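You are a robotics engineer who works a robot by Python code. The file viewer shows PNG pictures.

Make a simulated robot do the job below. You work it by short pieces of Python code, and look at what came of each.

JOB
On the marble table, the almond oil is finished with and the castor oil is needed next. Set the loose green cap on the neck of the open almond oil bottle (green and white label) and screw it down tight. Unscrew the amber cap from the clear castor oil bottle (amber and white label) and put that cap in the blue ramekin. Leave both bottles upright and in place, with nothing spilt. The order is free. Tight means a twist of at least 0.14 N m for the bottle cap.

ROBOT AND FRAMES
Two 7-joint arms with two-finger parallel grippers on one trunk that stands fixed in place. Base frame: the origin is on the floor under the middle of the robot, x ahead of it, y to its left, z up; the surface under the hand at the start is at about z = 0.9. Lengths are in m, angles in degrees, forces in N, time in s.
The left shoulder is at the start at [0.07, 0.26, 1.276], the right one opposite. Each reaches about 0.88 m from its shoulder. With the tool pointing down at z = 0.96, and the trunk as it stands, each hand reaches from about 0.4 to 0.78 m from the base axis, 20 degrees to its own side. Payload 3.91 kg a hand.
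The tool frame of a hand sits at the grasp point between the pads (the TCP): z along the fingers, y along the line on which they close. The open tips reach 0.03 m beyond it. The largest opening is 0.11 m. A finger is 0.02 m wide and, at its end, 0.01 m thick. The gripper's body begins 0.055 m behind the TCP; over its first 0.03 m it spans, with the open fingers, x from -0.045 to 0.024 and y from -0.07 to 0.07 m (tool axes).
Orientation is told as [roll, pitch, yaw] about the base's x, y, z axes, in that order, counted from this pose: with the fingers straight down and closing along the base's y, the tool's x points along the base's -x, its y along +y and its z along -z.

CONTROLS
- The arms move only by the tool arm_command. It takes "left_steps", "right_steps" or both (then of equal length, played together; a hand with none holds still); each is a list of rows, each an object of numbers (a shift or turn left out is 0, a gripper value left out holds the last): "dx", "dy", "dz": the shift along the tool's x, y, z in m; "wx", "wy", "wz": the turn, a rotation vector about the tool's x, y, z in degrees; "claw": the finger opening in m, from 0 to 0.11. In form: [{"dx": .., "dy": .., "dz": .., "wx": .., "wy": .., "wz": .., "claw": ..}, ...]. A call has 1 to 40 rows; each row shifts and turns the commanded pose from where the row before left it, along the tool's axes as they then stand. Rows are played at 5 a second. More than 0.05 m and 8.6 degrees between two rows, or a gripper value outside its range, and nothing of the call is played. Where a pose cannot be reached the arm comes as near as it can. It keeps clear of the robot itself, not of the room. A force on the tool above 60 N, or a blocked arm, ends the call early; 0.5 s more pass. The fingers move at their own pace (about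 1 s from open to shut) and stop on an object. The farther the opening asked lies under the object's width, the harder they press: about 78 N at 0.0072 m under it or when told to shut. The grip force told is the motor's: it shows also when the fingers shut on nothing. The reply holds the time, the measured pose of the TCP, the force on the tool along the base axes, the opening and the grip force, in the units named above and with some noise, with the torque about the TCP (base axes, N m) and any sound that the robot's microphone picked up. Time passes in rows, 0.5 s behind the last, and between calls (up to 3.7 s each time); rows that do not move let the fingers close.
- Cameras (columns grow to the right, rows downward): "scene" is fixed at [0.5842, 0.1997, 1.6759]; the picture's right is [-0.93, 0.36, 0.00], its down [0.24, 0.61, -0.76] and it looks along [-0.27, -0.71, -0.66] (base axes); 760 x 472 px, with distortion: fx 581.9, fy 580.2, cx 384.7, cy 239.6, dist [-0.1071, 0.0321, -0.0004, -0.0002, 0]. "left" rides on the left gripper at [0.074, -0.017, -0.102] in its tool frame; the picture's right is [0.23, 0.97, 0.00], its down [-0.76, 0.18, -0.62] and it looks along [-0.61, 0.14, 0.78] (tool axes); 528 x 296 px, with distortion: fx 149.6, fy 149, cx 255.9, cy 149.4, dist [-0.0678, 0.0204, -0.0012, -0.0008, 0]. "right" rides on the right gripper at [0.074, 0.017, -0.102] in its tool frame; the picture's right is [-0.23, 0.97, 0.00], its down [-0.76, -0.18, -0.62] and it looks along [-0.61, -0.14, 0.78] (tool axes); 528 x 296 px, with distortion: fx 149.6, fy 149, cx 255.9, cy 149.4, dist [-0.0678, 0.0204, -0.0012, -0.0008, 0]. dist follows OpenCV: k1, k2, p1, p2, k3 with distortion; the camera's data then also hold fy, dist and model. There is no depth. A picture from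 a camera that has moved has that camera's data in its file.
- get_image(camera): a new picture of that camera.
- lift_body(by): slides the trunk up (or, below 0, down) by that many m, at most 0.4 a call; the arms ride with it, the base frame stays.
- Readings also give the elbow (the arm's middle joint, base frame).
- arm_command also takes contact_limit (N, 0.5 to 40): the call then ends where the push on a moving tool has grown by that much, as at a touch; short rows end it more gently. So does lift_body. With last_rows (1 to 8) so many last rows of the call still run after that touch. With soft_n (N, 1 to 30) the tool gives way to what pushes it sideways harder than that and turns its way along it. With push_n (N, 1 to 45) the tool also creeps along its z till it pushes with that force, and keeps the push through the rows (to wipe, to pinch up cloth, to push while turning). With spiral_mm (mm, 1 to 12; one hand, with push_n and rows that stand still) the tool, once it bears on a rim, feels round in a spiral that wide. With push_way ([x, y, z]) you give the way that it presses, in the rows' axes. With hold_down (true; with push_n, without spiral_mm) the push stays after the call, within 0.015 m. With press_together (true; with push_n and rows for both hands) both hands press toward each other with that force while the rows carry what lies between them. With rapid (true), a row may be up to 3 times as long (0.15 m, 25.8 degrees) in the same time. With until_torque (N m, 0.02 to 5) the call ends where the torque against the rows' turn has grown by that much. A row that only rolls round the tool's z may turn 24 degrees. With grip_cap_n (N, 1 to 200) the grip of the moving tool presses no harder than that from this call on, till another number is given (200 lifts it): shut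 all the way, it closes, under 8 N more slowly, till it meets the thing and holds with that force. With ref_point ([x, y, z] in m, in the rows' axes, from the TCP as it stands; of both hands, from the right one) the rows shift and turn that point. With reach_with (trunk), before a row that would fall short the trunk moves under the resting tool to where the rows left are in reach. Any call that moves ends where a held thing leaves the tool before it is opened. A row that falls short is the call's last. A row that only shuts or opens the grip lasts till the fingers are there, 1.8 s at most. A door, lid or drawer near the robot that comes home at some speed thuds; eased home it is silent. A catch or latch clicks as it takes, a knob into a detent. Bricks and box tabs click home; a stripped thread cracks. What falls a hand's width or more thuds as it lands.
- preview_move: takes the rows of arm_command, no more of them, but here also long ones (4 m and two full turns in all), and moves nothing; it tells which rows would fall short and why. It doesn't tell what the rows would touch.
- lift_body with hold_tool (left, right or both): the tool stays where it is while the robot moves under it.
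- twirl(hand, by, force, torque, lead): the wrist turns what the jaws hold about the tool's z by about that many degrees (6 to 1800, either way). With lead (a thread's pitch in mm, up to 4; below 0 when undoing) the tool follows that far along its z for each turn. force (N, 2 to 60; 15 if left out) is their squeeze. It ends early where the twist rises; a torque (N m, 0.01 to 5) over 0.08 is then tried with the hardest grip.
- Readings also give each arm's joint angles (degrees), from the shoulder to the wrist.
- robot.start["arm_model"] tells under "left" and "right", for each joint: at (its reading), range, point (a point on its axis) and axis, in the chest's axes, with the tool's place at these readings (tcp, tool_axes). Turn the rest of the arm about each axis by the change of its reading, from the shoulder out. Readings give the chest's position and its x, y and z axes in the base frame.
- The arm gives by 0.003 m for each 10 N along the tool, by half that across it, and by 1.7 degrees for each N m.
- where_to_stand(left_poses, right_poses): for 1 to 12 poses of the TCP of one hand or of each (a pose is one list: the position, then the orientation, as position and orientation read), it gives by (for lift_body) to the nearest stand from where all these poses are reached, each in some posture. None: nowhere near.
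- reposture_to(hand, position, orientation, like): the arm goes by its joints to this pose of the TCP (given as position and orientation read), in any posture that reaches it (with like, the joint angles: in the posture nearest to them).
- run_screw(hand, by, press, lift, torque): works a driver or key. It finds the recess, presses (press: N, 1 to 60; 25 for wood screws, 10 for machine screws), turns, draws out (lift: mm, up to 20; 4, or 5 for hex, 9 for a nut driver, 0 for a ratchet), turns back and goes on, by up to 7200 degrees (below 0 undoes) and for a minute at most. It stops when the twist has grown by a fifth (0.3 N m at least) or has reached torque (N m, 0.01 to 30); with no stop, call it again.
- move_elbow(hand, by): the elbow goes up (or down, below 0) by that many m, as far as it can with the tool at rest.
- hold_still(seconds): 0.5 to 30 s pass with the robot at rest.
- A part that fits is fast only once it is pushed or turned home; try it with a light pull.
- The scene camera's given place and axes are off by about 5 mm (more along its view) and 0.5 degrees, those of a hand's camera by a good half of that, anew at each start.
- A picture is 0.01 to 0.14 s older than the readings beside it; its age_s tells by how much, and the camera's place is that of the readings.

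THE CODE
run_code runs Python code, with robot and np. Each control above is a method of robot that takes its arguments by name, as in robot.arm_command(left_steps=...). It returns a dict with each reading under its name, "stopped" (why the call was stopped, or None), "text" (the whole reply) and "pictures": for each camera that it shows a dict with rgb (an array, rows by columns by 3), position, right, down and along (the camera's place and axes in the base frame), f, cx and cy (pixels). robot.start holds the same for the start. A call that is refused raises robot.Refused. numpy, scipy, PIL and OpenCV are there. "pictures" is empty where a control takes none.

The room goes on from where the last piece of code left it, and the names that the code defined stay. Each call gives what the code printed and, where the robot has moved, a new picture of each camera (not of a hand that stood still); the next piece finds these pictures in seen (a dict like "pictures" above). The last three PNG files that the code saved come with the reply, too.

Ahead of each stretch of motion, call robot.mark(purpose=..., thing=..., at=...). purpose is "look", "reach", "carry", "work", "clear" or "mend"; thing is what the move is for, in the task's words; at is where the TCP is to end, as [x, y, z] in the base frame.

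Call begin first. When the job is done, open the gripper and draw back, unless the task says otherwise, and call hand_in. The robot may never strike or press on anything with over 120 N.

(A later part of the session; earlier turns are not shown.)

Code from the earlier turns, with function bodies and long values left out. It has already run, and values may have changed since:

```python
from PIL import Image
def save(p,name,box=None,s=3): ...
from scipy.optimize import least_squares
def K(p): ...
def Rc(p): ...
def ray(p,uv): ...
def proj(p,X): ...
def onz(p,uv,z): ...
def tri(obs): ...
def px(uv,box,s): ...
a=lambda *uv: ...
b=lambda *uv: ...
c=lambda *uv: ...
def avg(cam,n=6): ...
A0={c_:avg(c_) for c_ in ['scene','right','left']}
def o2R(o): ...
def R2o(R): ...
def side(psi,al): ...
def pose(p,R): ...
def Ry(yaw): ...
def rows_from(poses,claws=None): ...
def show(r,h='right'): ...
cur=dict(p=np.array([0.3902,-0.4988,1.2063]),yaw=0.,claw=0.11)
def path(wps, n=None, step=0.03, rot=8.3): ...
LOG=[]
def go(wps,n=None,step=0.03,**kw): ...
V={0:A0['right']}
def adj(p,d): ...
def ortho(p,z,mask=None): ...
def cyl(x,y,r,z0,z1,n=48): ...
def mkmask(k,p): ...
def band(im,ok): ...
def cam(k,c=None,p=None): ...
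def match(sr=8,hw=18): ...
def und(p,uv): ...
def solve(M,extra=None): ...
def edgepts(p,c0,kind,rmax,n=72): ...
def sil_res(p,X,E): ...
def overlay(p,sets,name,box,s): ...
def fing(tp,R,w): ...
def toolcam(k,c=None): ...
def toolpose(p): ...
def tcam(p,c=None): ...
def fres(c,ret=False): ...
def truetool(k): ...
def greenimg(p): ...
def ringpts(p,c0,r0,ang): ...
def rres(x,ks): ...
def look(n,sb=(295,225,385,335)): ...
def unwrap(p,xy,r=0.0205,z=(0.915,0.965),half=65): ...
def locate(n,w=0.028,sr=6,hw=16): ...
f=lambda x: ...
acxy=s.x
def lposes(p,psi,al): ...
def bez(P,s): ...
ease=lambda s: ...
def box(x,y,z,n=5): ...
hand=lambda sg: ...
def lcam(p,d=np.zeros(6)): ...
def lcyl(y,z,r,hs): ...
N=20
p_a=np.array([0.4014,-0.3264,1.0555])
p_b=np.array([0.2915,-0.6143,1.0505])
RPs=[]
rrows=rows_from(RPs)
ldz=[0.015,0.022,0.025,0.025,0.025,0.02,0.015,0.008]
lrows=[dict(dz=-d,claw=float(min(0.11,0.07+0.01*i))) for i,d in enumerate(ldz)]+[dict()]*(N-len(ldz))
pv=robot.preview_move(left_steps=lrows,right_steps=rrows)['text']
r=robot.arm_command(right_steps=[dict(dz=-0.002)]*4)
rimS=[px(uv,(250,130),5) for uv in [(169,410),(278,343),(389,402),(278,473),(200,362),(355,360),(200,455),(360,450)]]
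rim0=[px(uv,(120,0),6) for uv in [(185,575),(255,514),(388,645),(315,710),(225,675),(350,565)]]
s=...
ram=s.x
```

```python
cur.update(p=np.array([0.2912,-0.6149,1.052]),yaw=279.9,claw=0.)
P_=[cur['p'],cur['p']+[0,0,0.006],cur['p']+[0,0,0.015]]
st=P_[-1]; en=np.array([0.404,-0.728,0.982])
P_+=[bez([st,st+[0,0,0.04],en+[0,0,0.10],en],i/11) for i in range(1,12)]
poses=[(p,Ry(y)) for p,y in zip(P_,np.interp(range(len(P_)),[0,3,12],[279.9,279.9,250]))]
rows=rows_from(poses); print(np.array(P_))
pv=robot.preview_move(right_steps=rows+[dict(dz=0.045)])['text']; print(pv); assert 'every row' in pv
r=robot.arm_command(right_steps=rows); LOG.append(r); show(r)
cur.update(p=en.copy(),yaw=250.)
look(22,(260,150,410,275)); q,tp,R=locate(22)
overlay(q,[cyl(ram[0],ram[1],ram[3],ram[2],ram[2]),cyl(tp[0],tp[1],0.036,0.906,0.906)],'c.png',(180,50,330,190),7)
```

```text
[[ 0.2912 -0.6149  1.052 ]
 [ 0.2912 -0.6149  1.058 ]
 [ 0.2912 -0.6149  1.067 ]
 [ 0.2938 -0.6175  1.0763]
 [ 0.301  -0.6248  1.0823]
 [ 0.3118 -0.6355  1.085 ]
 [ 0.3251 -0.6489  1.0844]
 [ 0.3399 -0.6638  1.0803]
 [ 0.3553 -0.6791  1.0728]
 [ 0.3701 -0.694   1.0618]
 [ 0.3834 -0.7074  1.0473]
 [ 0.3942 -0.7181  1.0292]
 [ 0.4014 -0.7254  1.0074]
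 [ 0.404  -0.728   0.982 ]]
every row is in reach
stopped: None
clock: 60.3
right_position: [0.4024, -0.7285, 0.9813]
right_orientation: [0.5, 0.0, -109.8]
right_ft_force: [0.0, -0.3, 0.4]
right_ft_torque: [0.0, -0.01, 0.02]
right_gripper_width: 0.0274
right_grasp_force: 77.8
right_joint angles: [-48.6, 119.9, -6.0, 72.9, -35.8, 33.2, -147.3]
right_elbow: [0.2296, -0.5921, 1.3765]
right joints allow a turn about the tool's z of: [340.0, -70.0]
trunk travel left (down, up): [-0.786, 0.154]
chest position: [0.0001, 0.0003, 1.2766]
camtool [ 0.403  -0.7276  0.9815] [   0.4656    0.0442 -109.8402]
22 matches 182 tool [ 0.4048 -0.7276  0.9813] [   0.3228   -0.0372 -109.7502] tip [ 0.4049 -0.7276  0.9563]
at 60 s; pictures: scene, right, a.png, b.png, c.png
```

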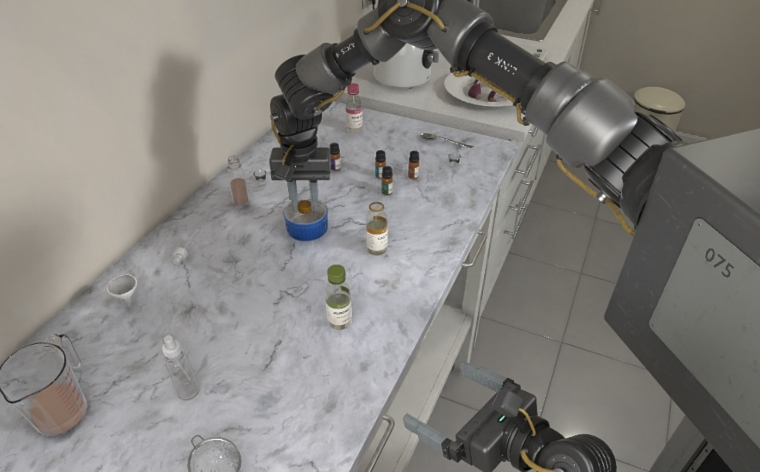

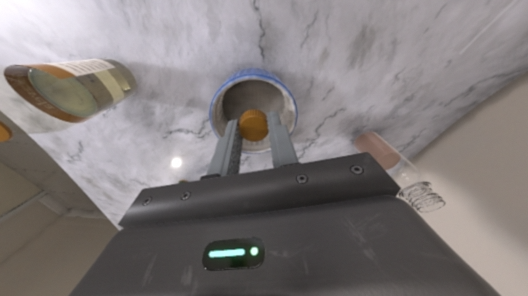

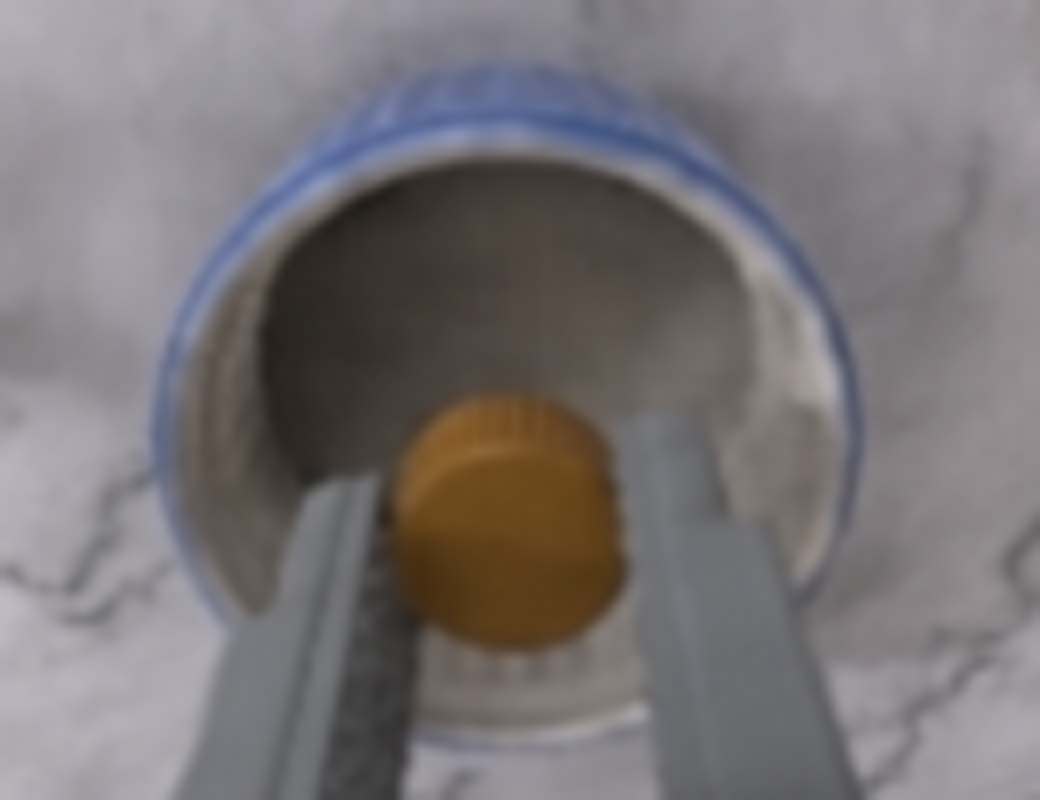

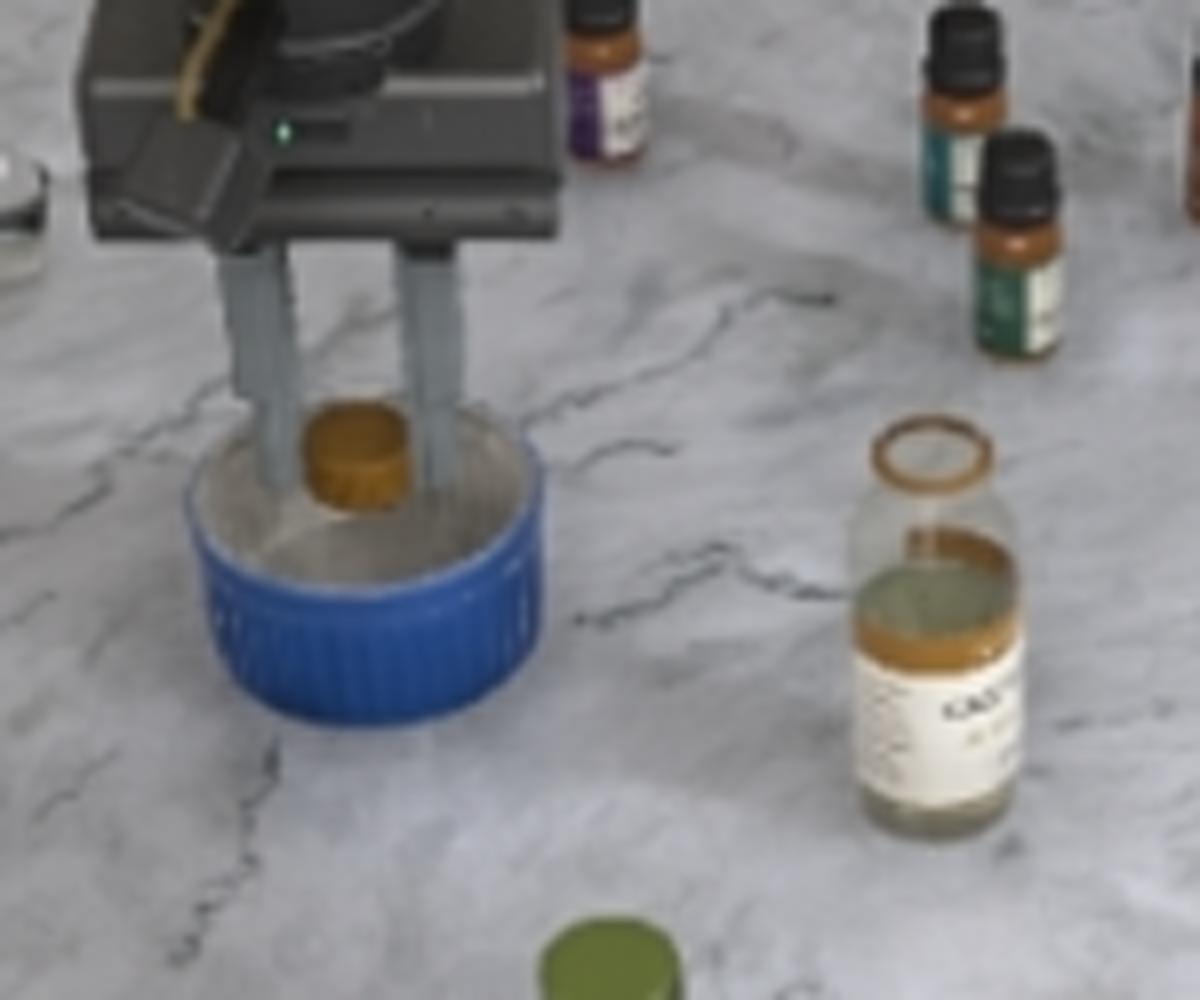

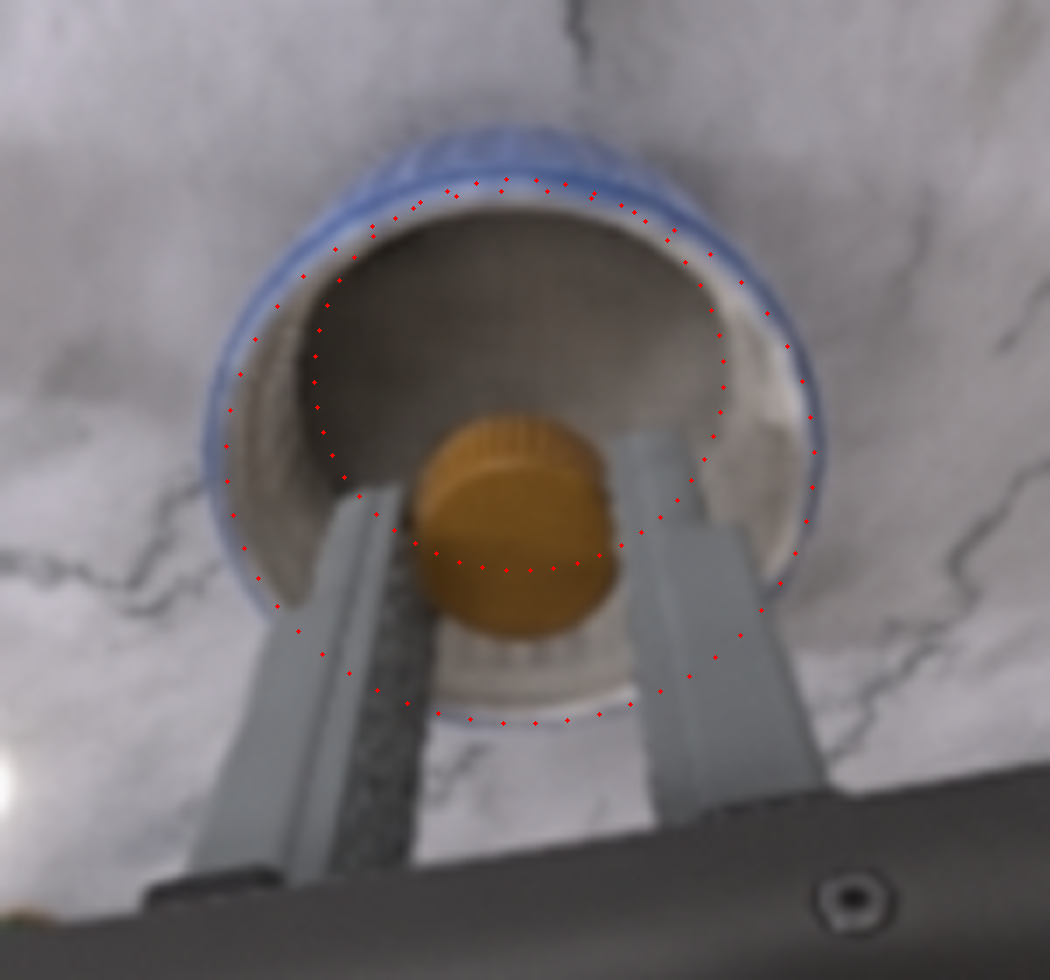

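```python
zs=[0.982,0.977,0.972,0.967,0.962,0.957,0.952,0.948,0.945,0.943,0.941,0.939,0.937,0.935,0.933]
poses=[([0.404-min(i,3)*0.0003,-0.728,z],Ry(250)) for i,z in enumerate(zs)]
r=robot.arm_command(right_steps=rows_from(poses),contact_limit=3.5); LOG.append(r); show(r)
```

```text
stopped: stopped in row 12 (right hand): the force on the tool changed by as much as was asked; the commanded pose now lies on the row's line, as far along as the tool got
clock: 63.2
right_position: [0.4034, -0.7287, 0.9402]
right_orientation: [0.4, -0.1, -109.8]
right_ft_force: [-0.3, 0.2, 0.4]
right_ft_torque: [-0.01, 0.0, -0.03]
right_gripper_width: 0.0274
right_grasp_force: 78.2
right_joint angles: [-57.3, 119.0, -2.1, 70.8, -31.0, 31.6, -145.2]
right_elbow: [0.2403, -0.5948, 1.3465]
right joints allow a turn about the tool's z of: [330.0, -60.0]
trunk travel left (down, up): [-0.786, 0.154]
chest position: [0.0004, 0.0005, 1.2766]
stopped in row 12 (right hand): the force on the tool changed by as much as was asked; the commanded pose now lies on the row's line, as far along as the tool got
at 63 s; pictures: scene, right
```

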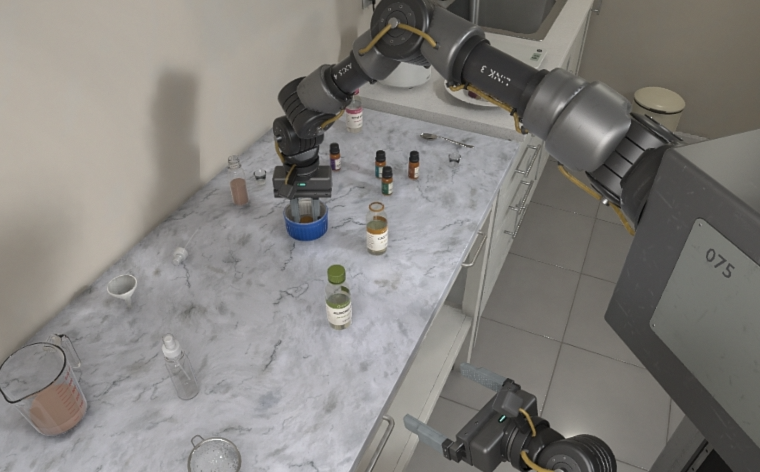

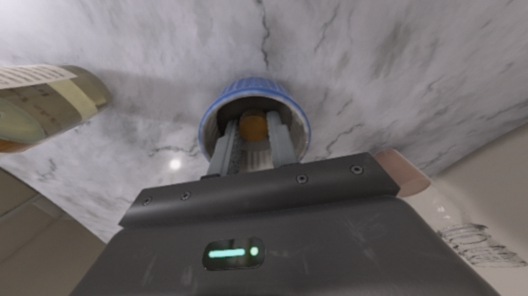

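```python
robot.mark(purpose='clear',thing='amber cap in the blue ramekin',at=[0.403,-0.728,1.10])
r=robot.arm_command(right_steps=[dict(claw=0.035),dict(dz=-0.008),dict(dz=-0.017),dict(dz=-0.025),dict(dz=-0.03),dict(dz=-0.035,claw=0.05),dict(dz=-0.03,claw=0.07),dict(dz=-0.015,claw=0.08)]); LOG.append(r); show(r,None)
look(23,(260,170,420,340))
d=np.abs(V['s23']['rgb'].astype(int)-A0['scene']['rgb'].astype(int)).astype(np.uint8)
Image.fromarray(np.clip(d.astype(int)*3,0,255).astype(np.uint8)).resize((1520,944)).save('c.png')
```

```text
stopped: None
clock: 65.5
left_position: [0.3376, -0.1905, 0.9908]
left_orientation: [-0.2, 73.9, 114.8]
left_ft_force: [-0.4, -0.6, 0.2]
left_ft_torque: [-0.03, -0.01, 0.0]
left_gripper_width: 0.1099
left_grasp_force: 0.0
left_joint angles: [45.6, 5.9, -101.8, 117.1, 24.4, -48.6, -143.6]
left_elbow: [0.338, 0.2682, 1.0045]
right_position: [0.401, -0.7286, 1.1013]
right_orientation: [0.4, 0.0, -109.7]
right_ft_force: [-1.0, -0.2, 0.3]
right_ft_torque: [0.01, 0.01, 0.05]
right_gripper_width: 0.0798
right_grasp_force: 0.0
right_joint angles: [-31.3, 127.5, -17.1, 75.1, -42.1, 42.8, -149.9]
right_elbow: [0.209, -0.5669, 1.4519]
right joints allow a turn about the tool's z of: [340.0, -80.0]
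trunk travel left (down, up): [-0.786, 0.154]
chest position: [0.0004, 0.0002, 1.2766]
camtool [ 0.4013 -0.7287  1.1004] [   0.4028   -0.062  -109.6905]
at 66 s; pictures: scene, right, a.png, b.png, c.png
```

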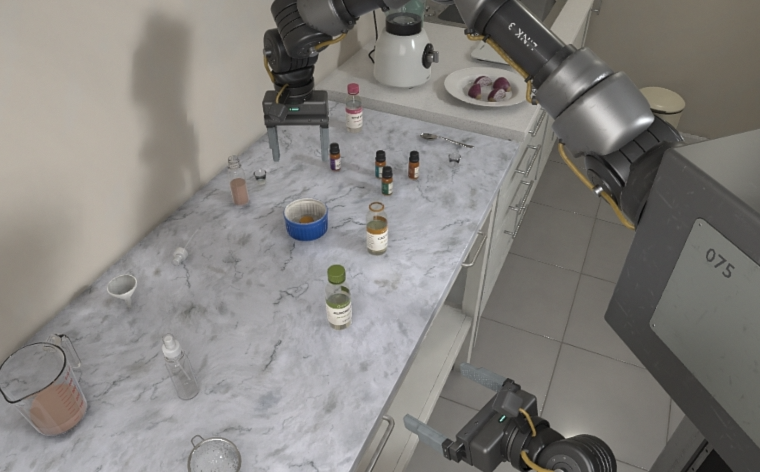

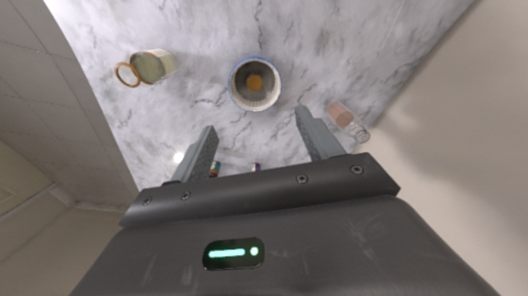

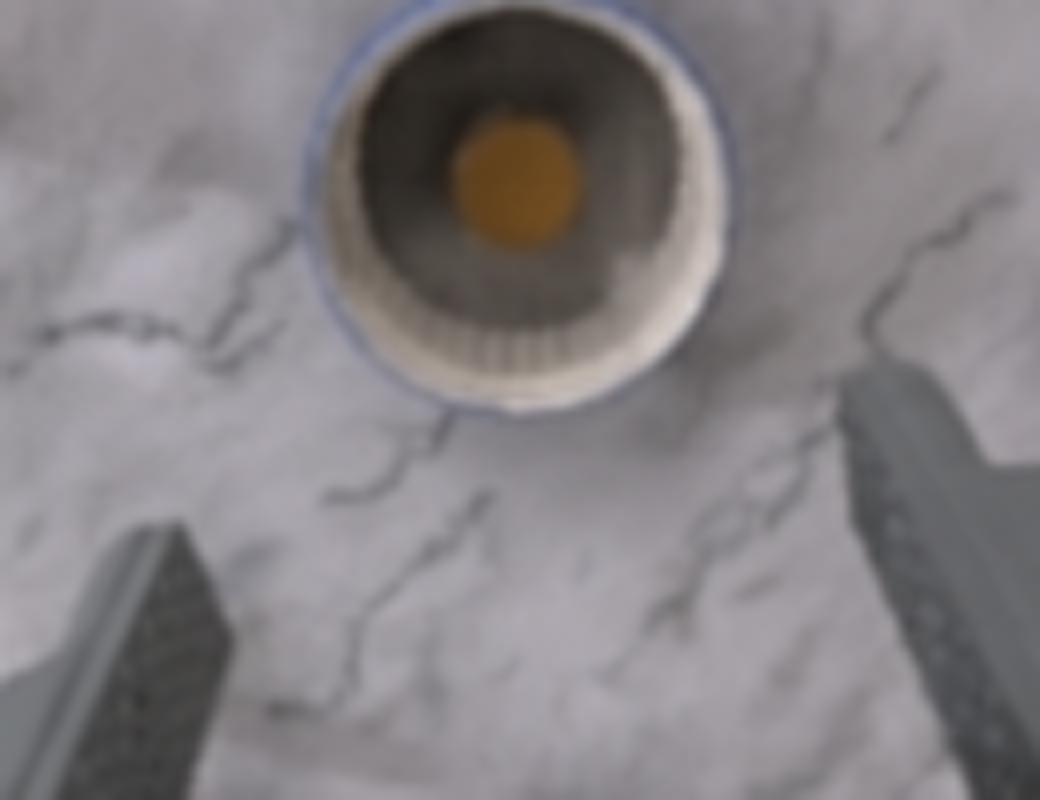

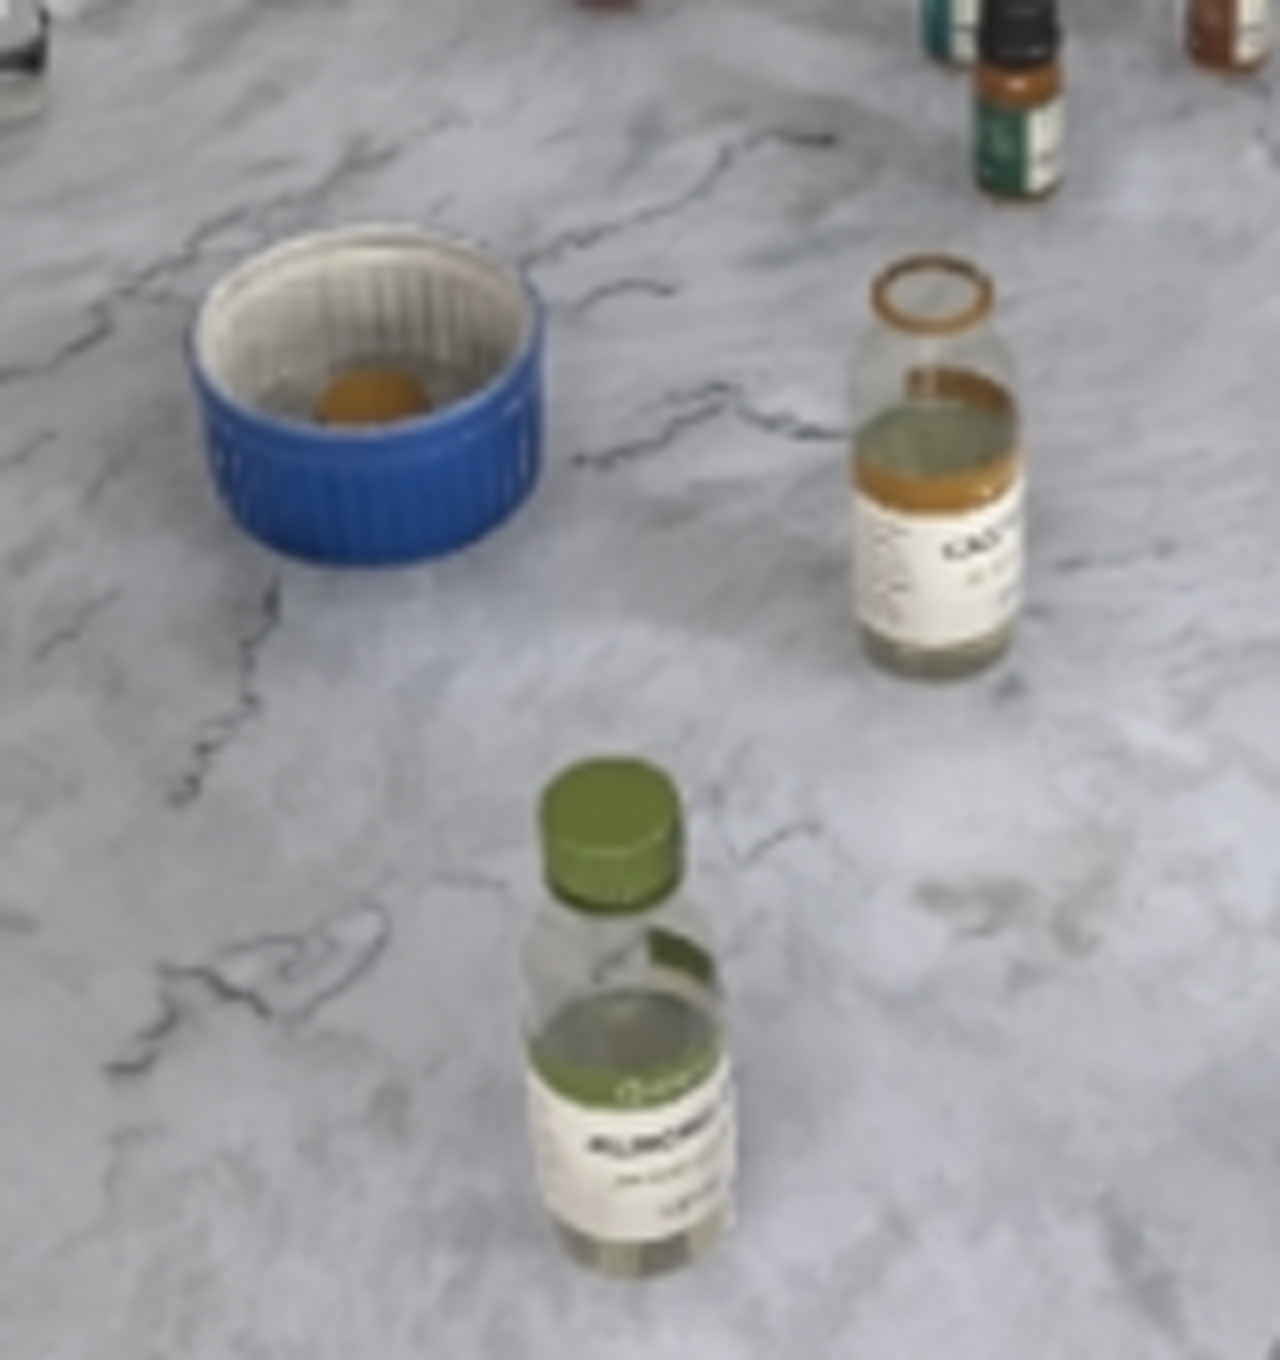

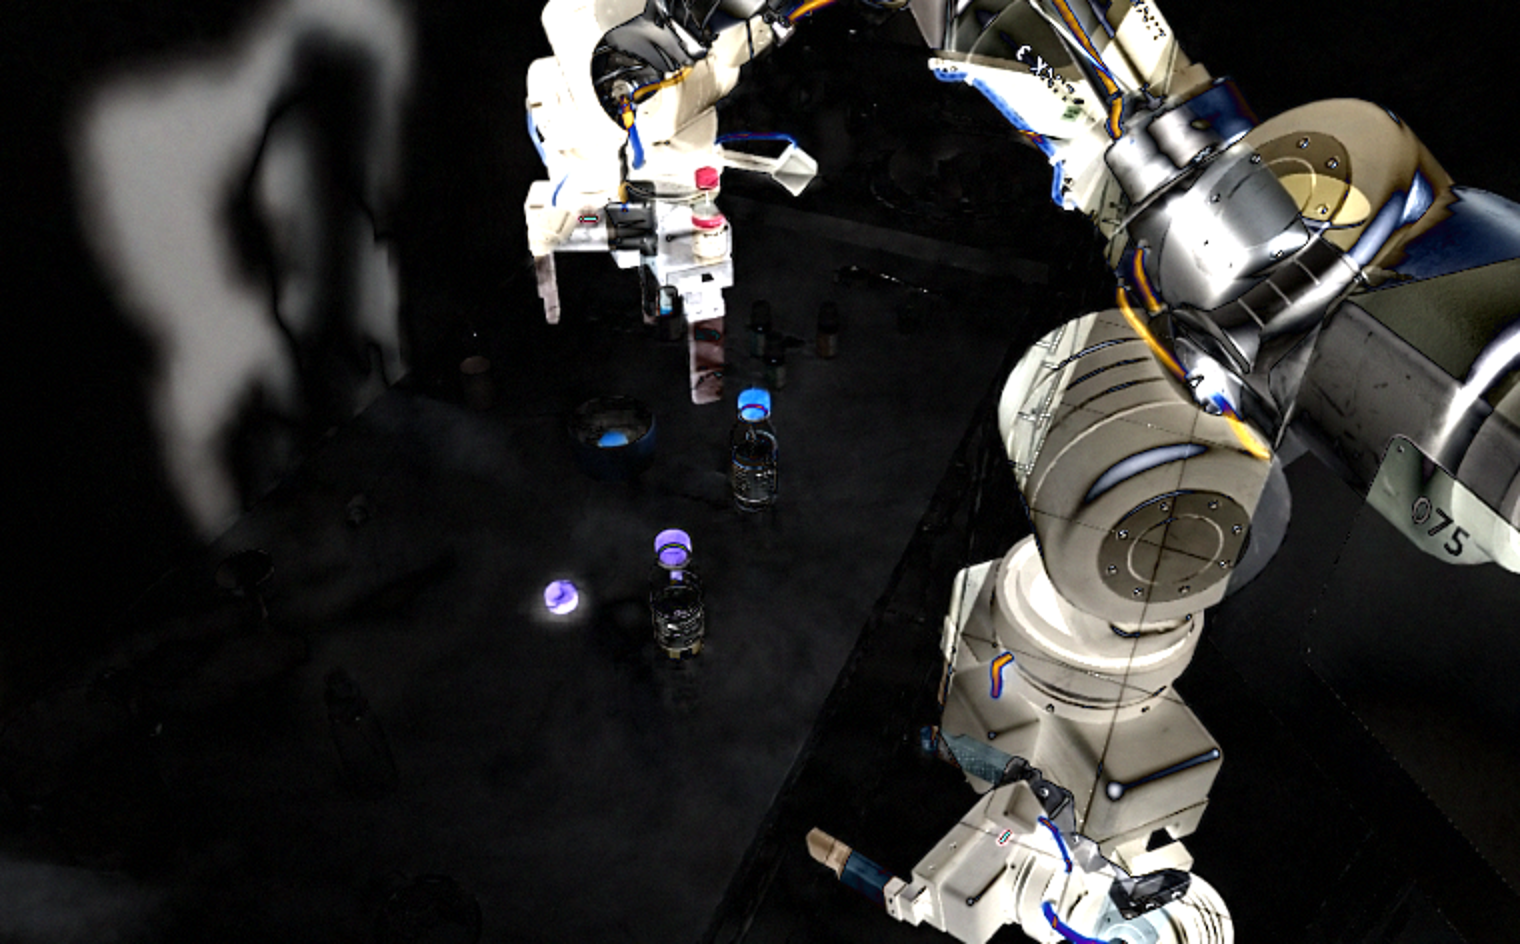

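Request:
hand_in()

```text
Handed in.
```

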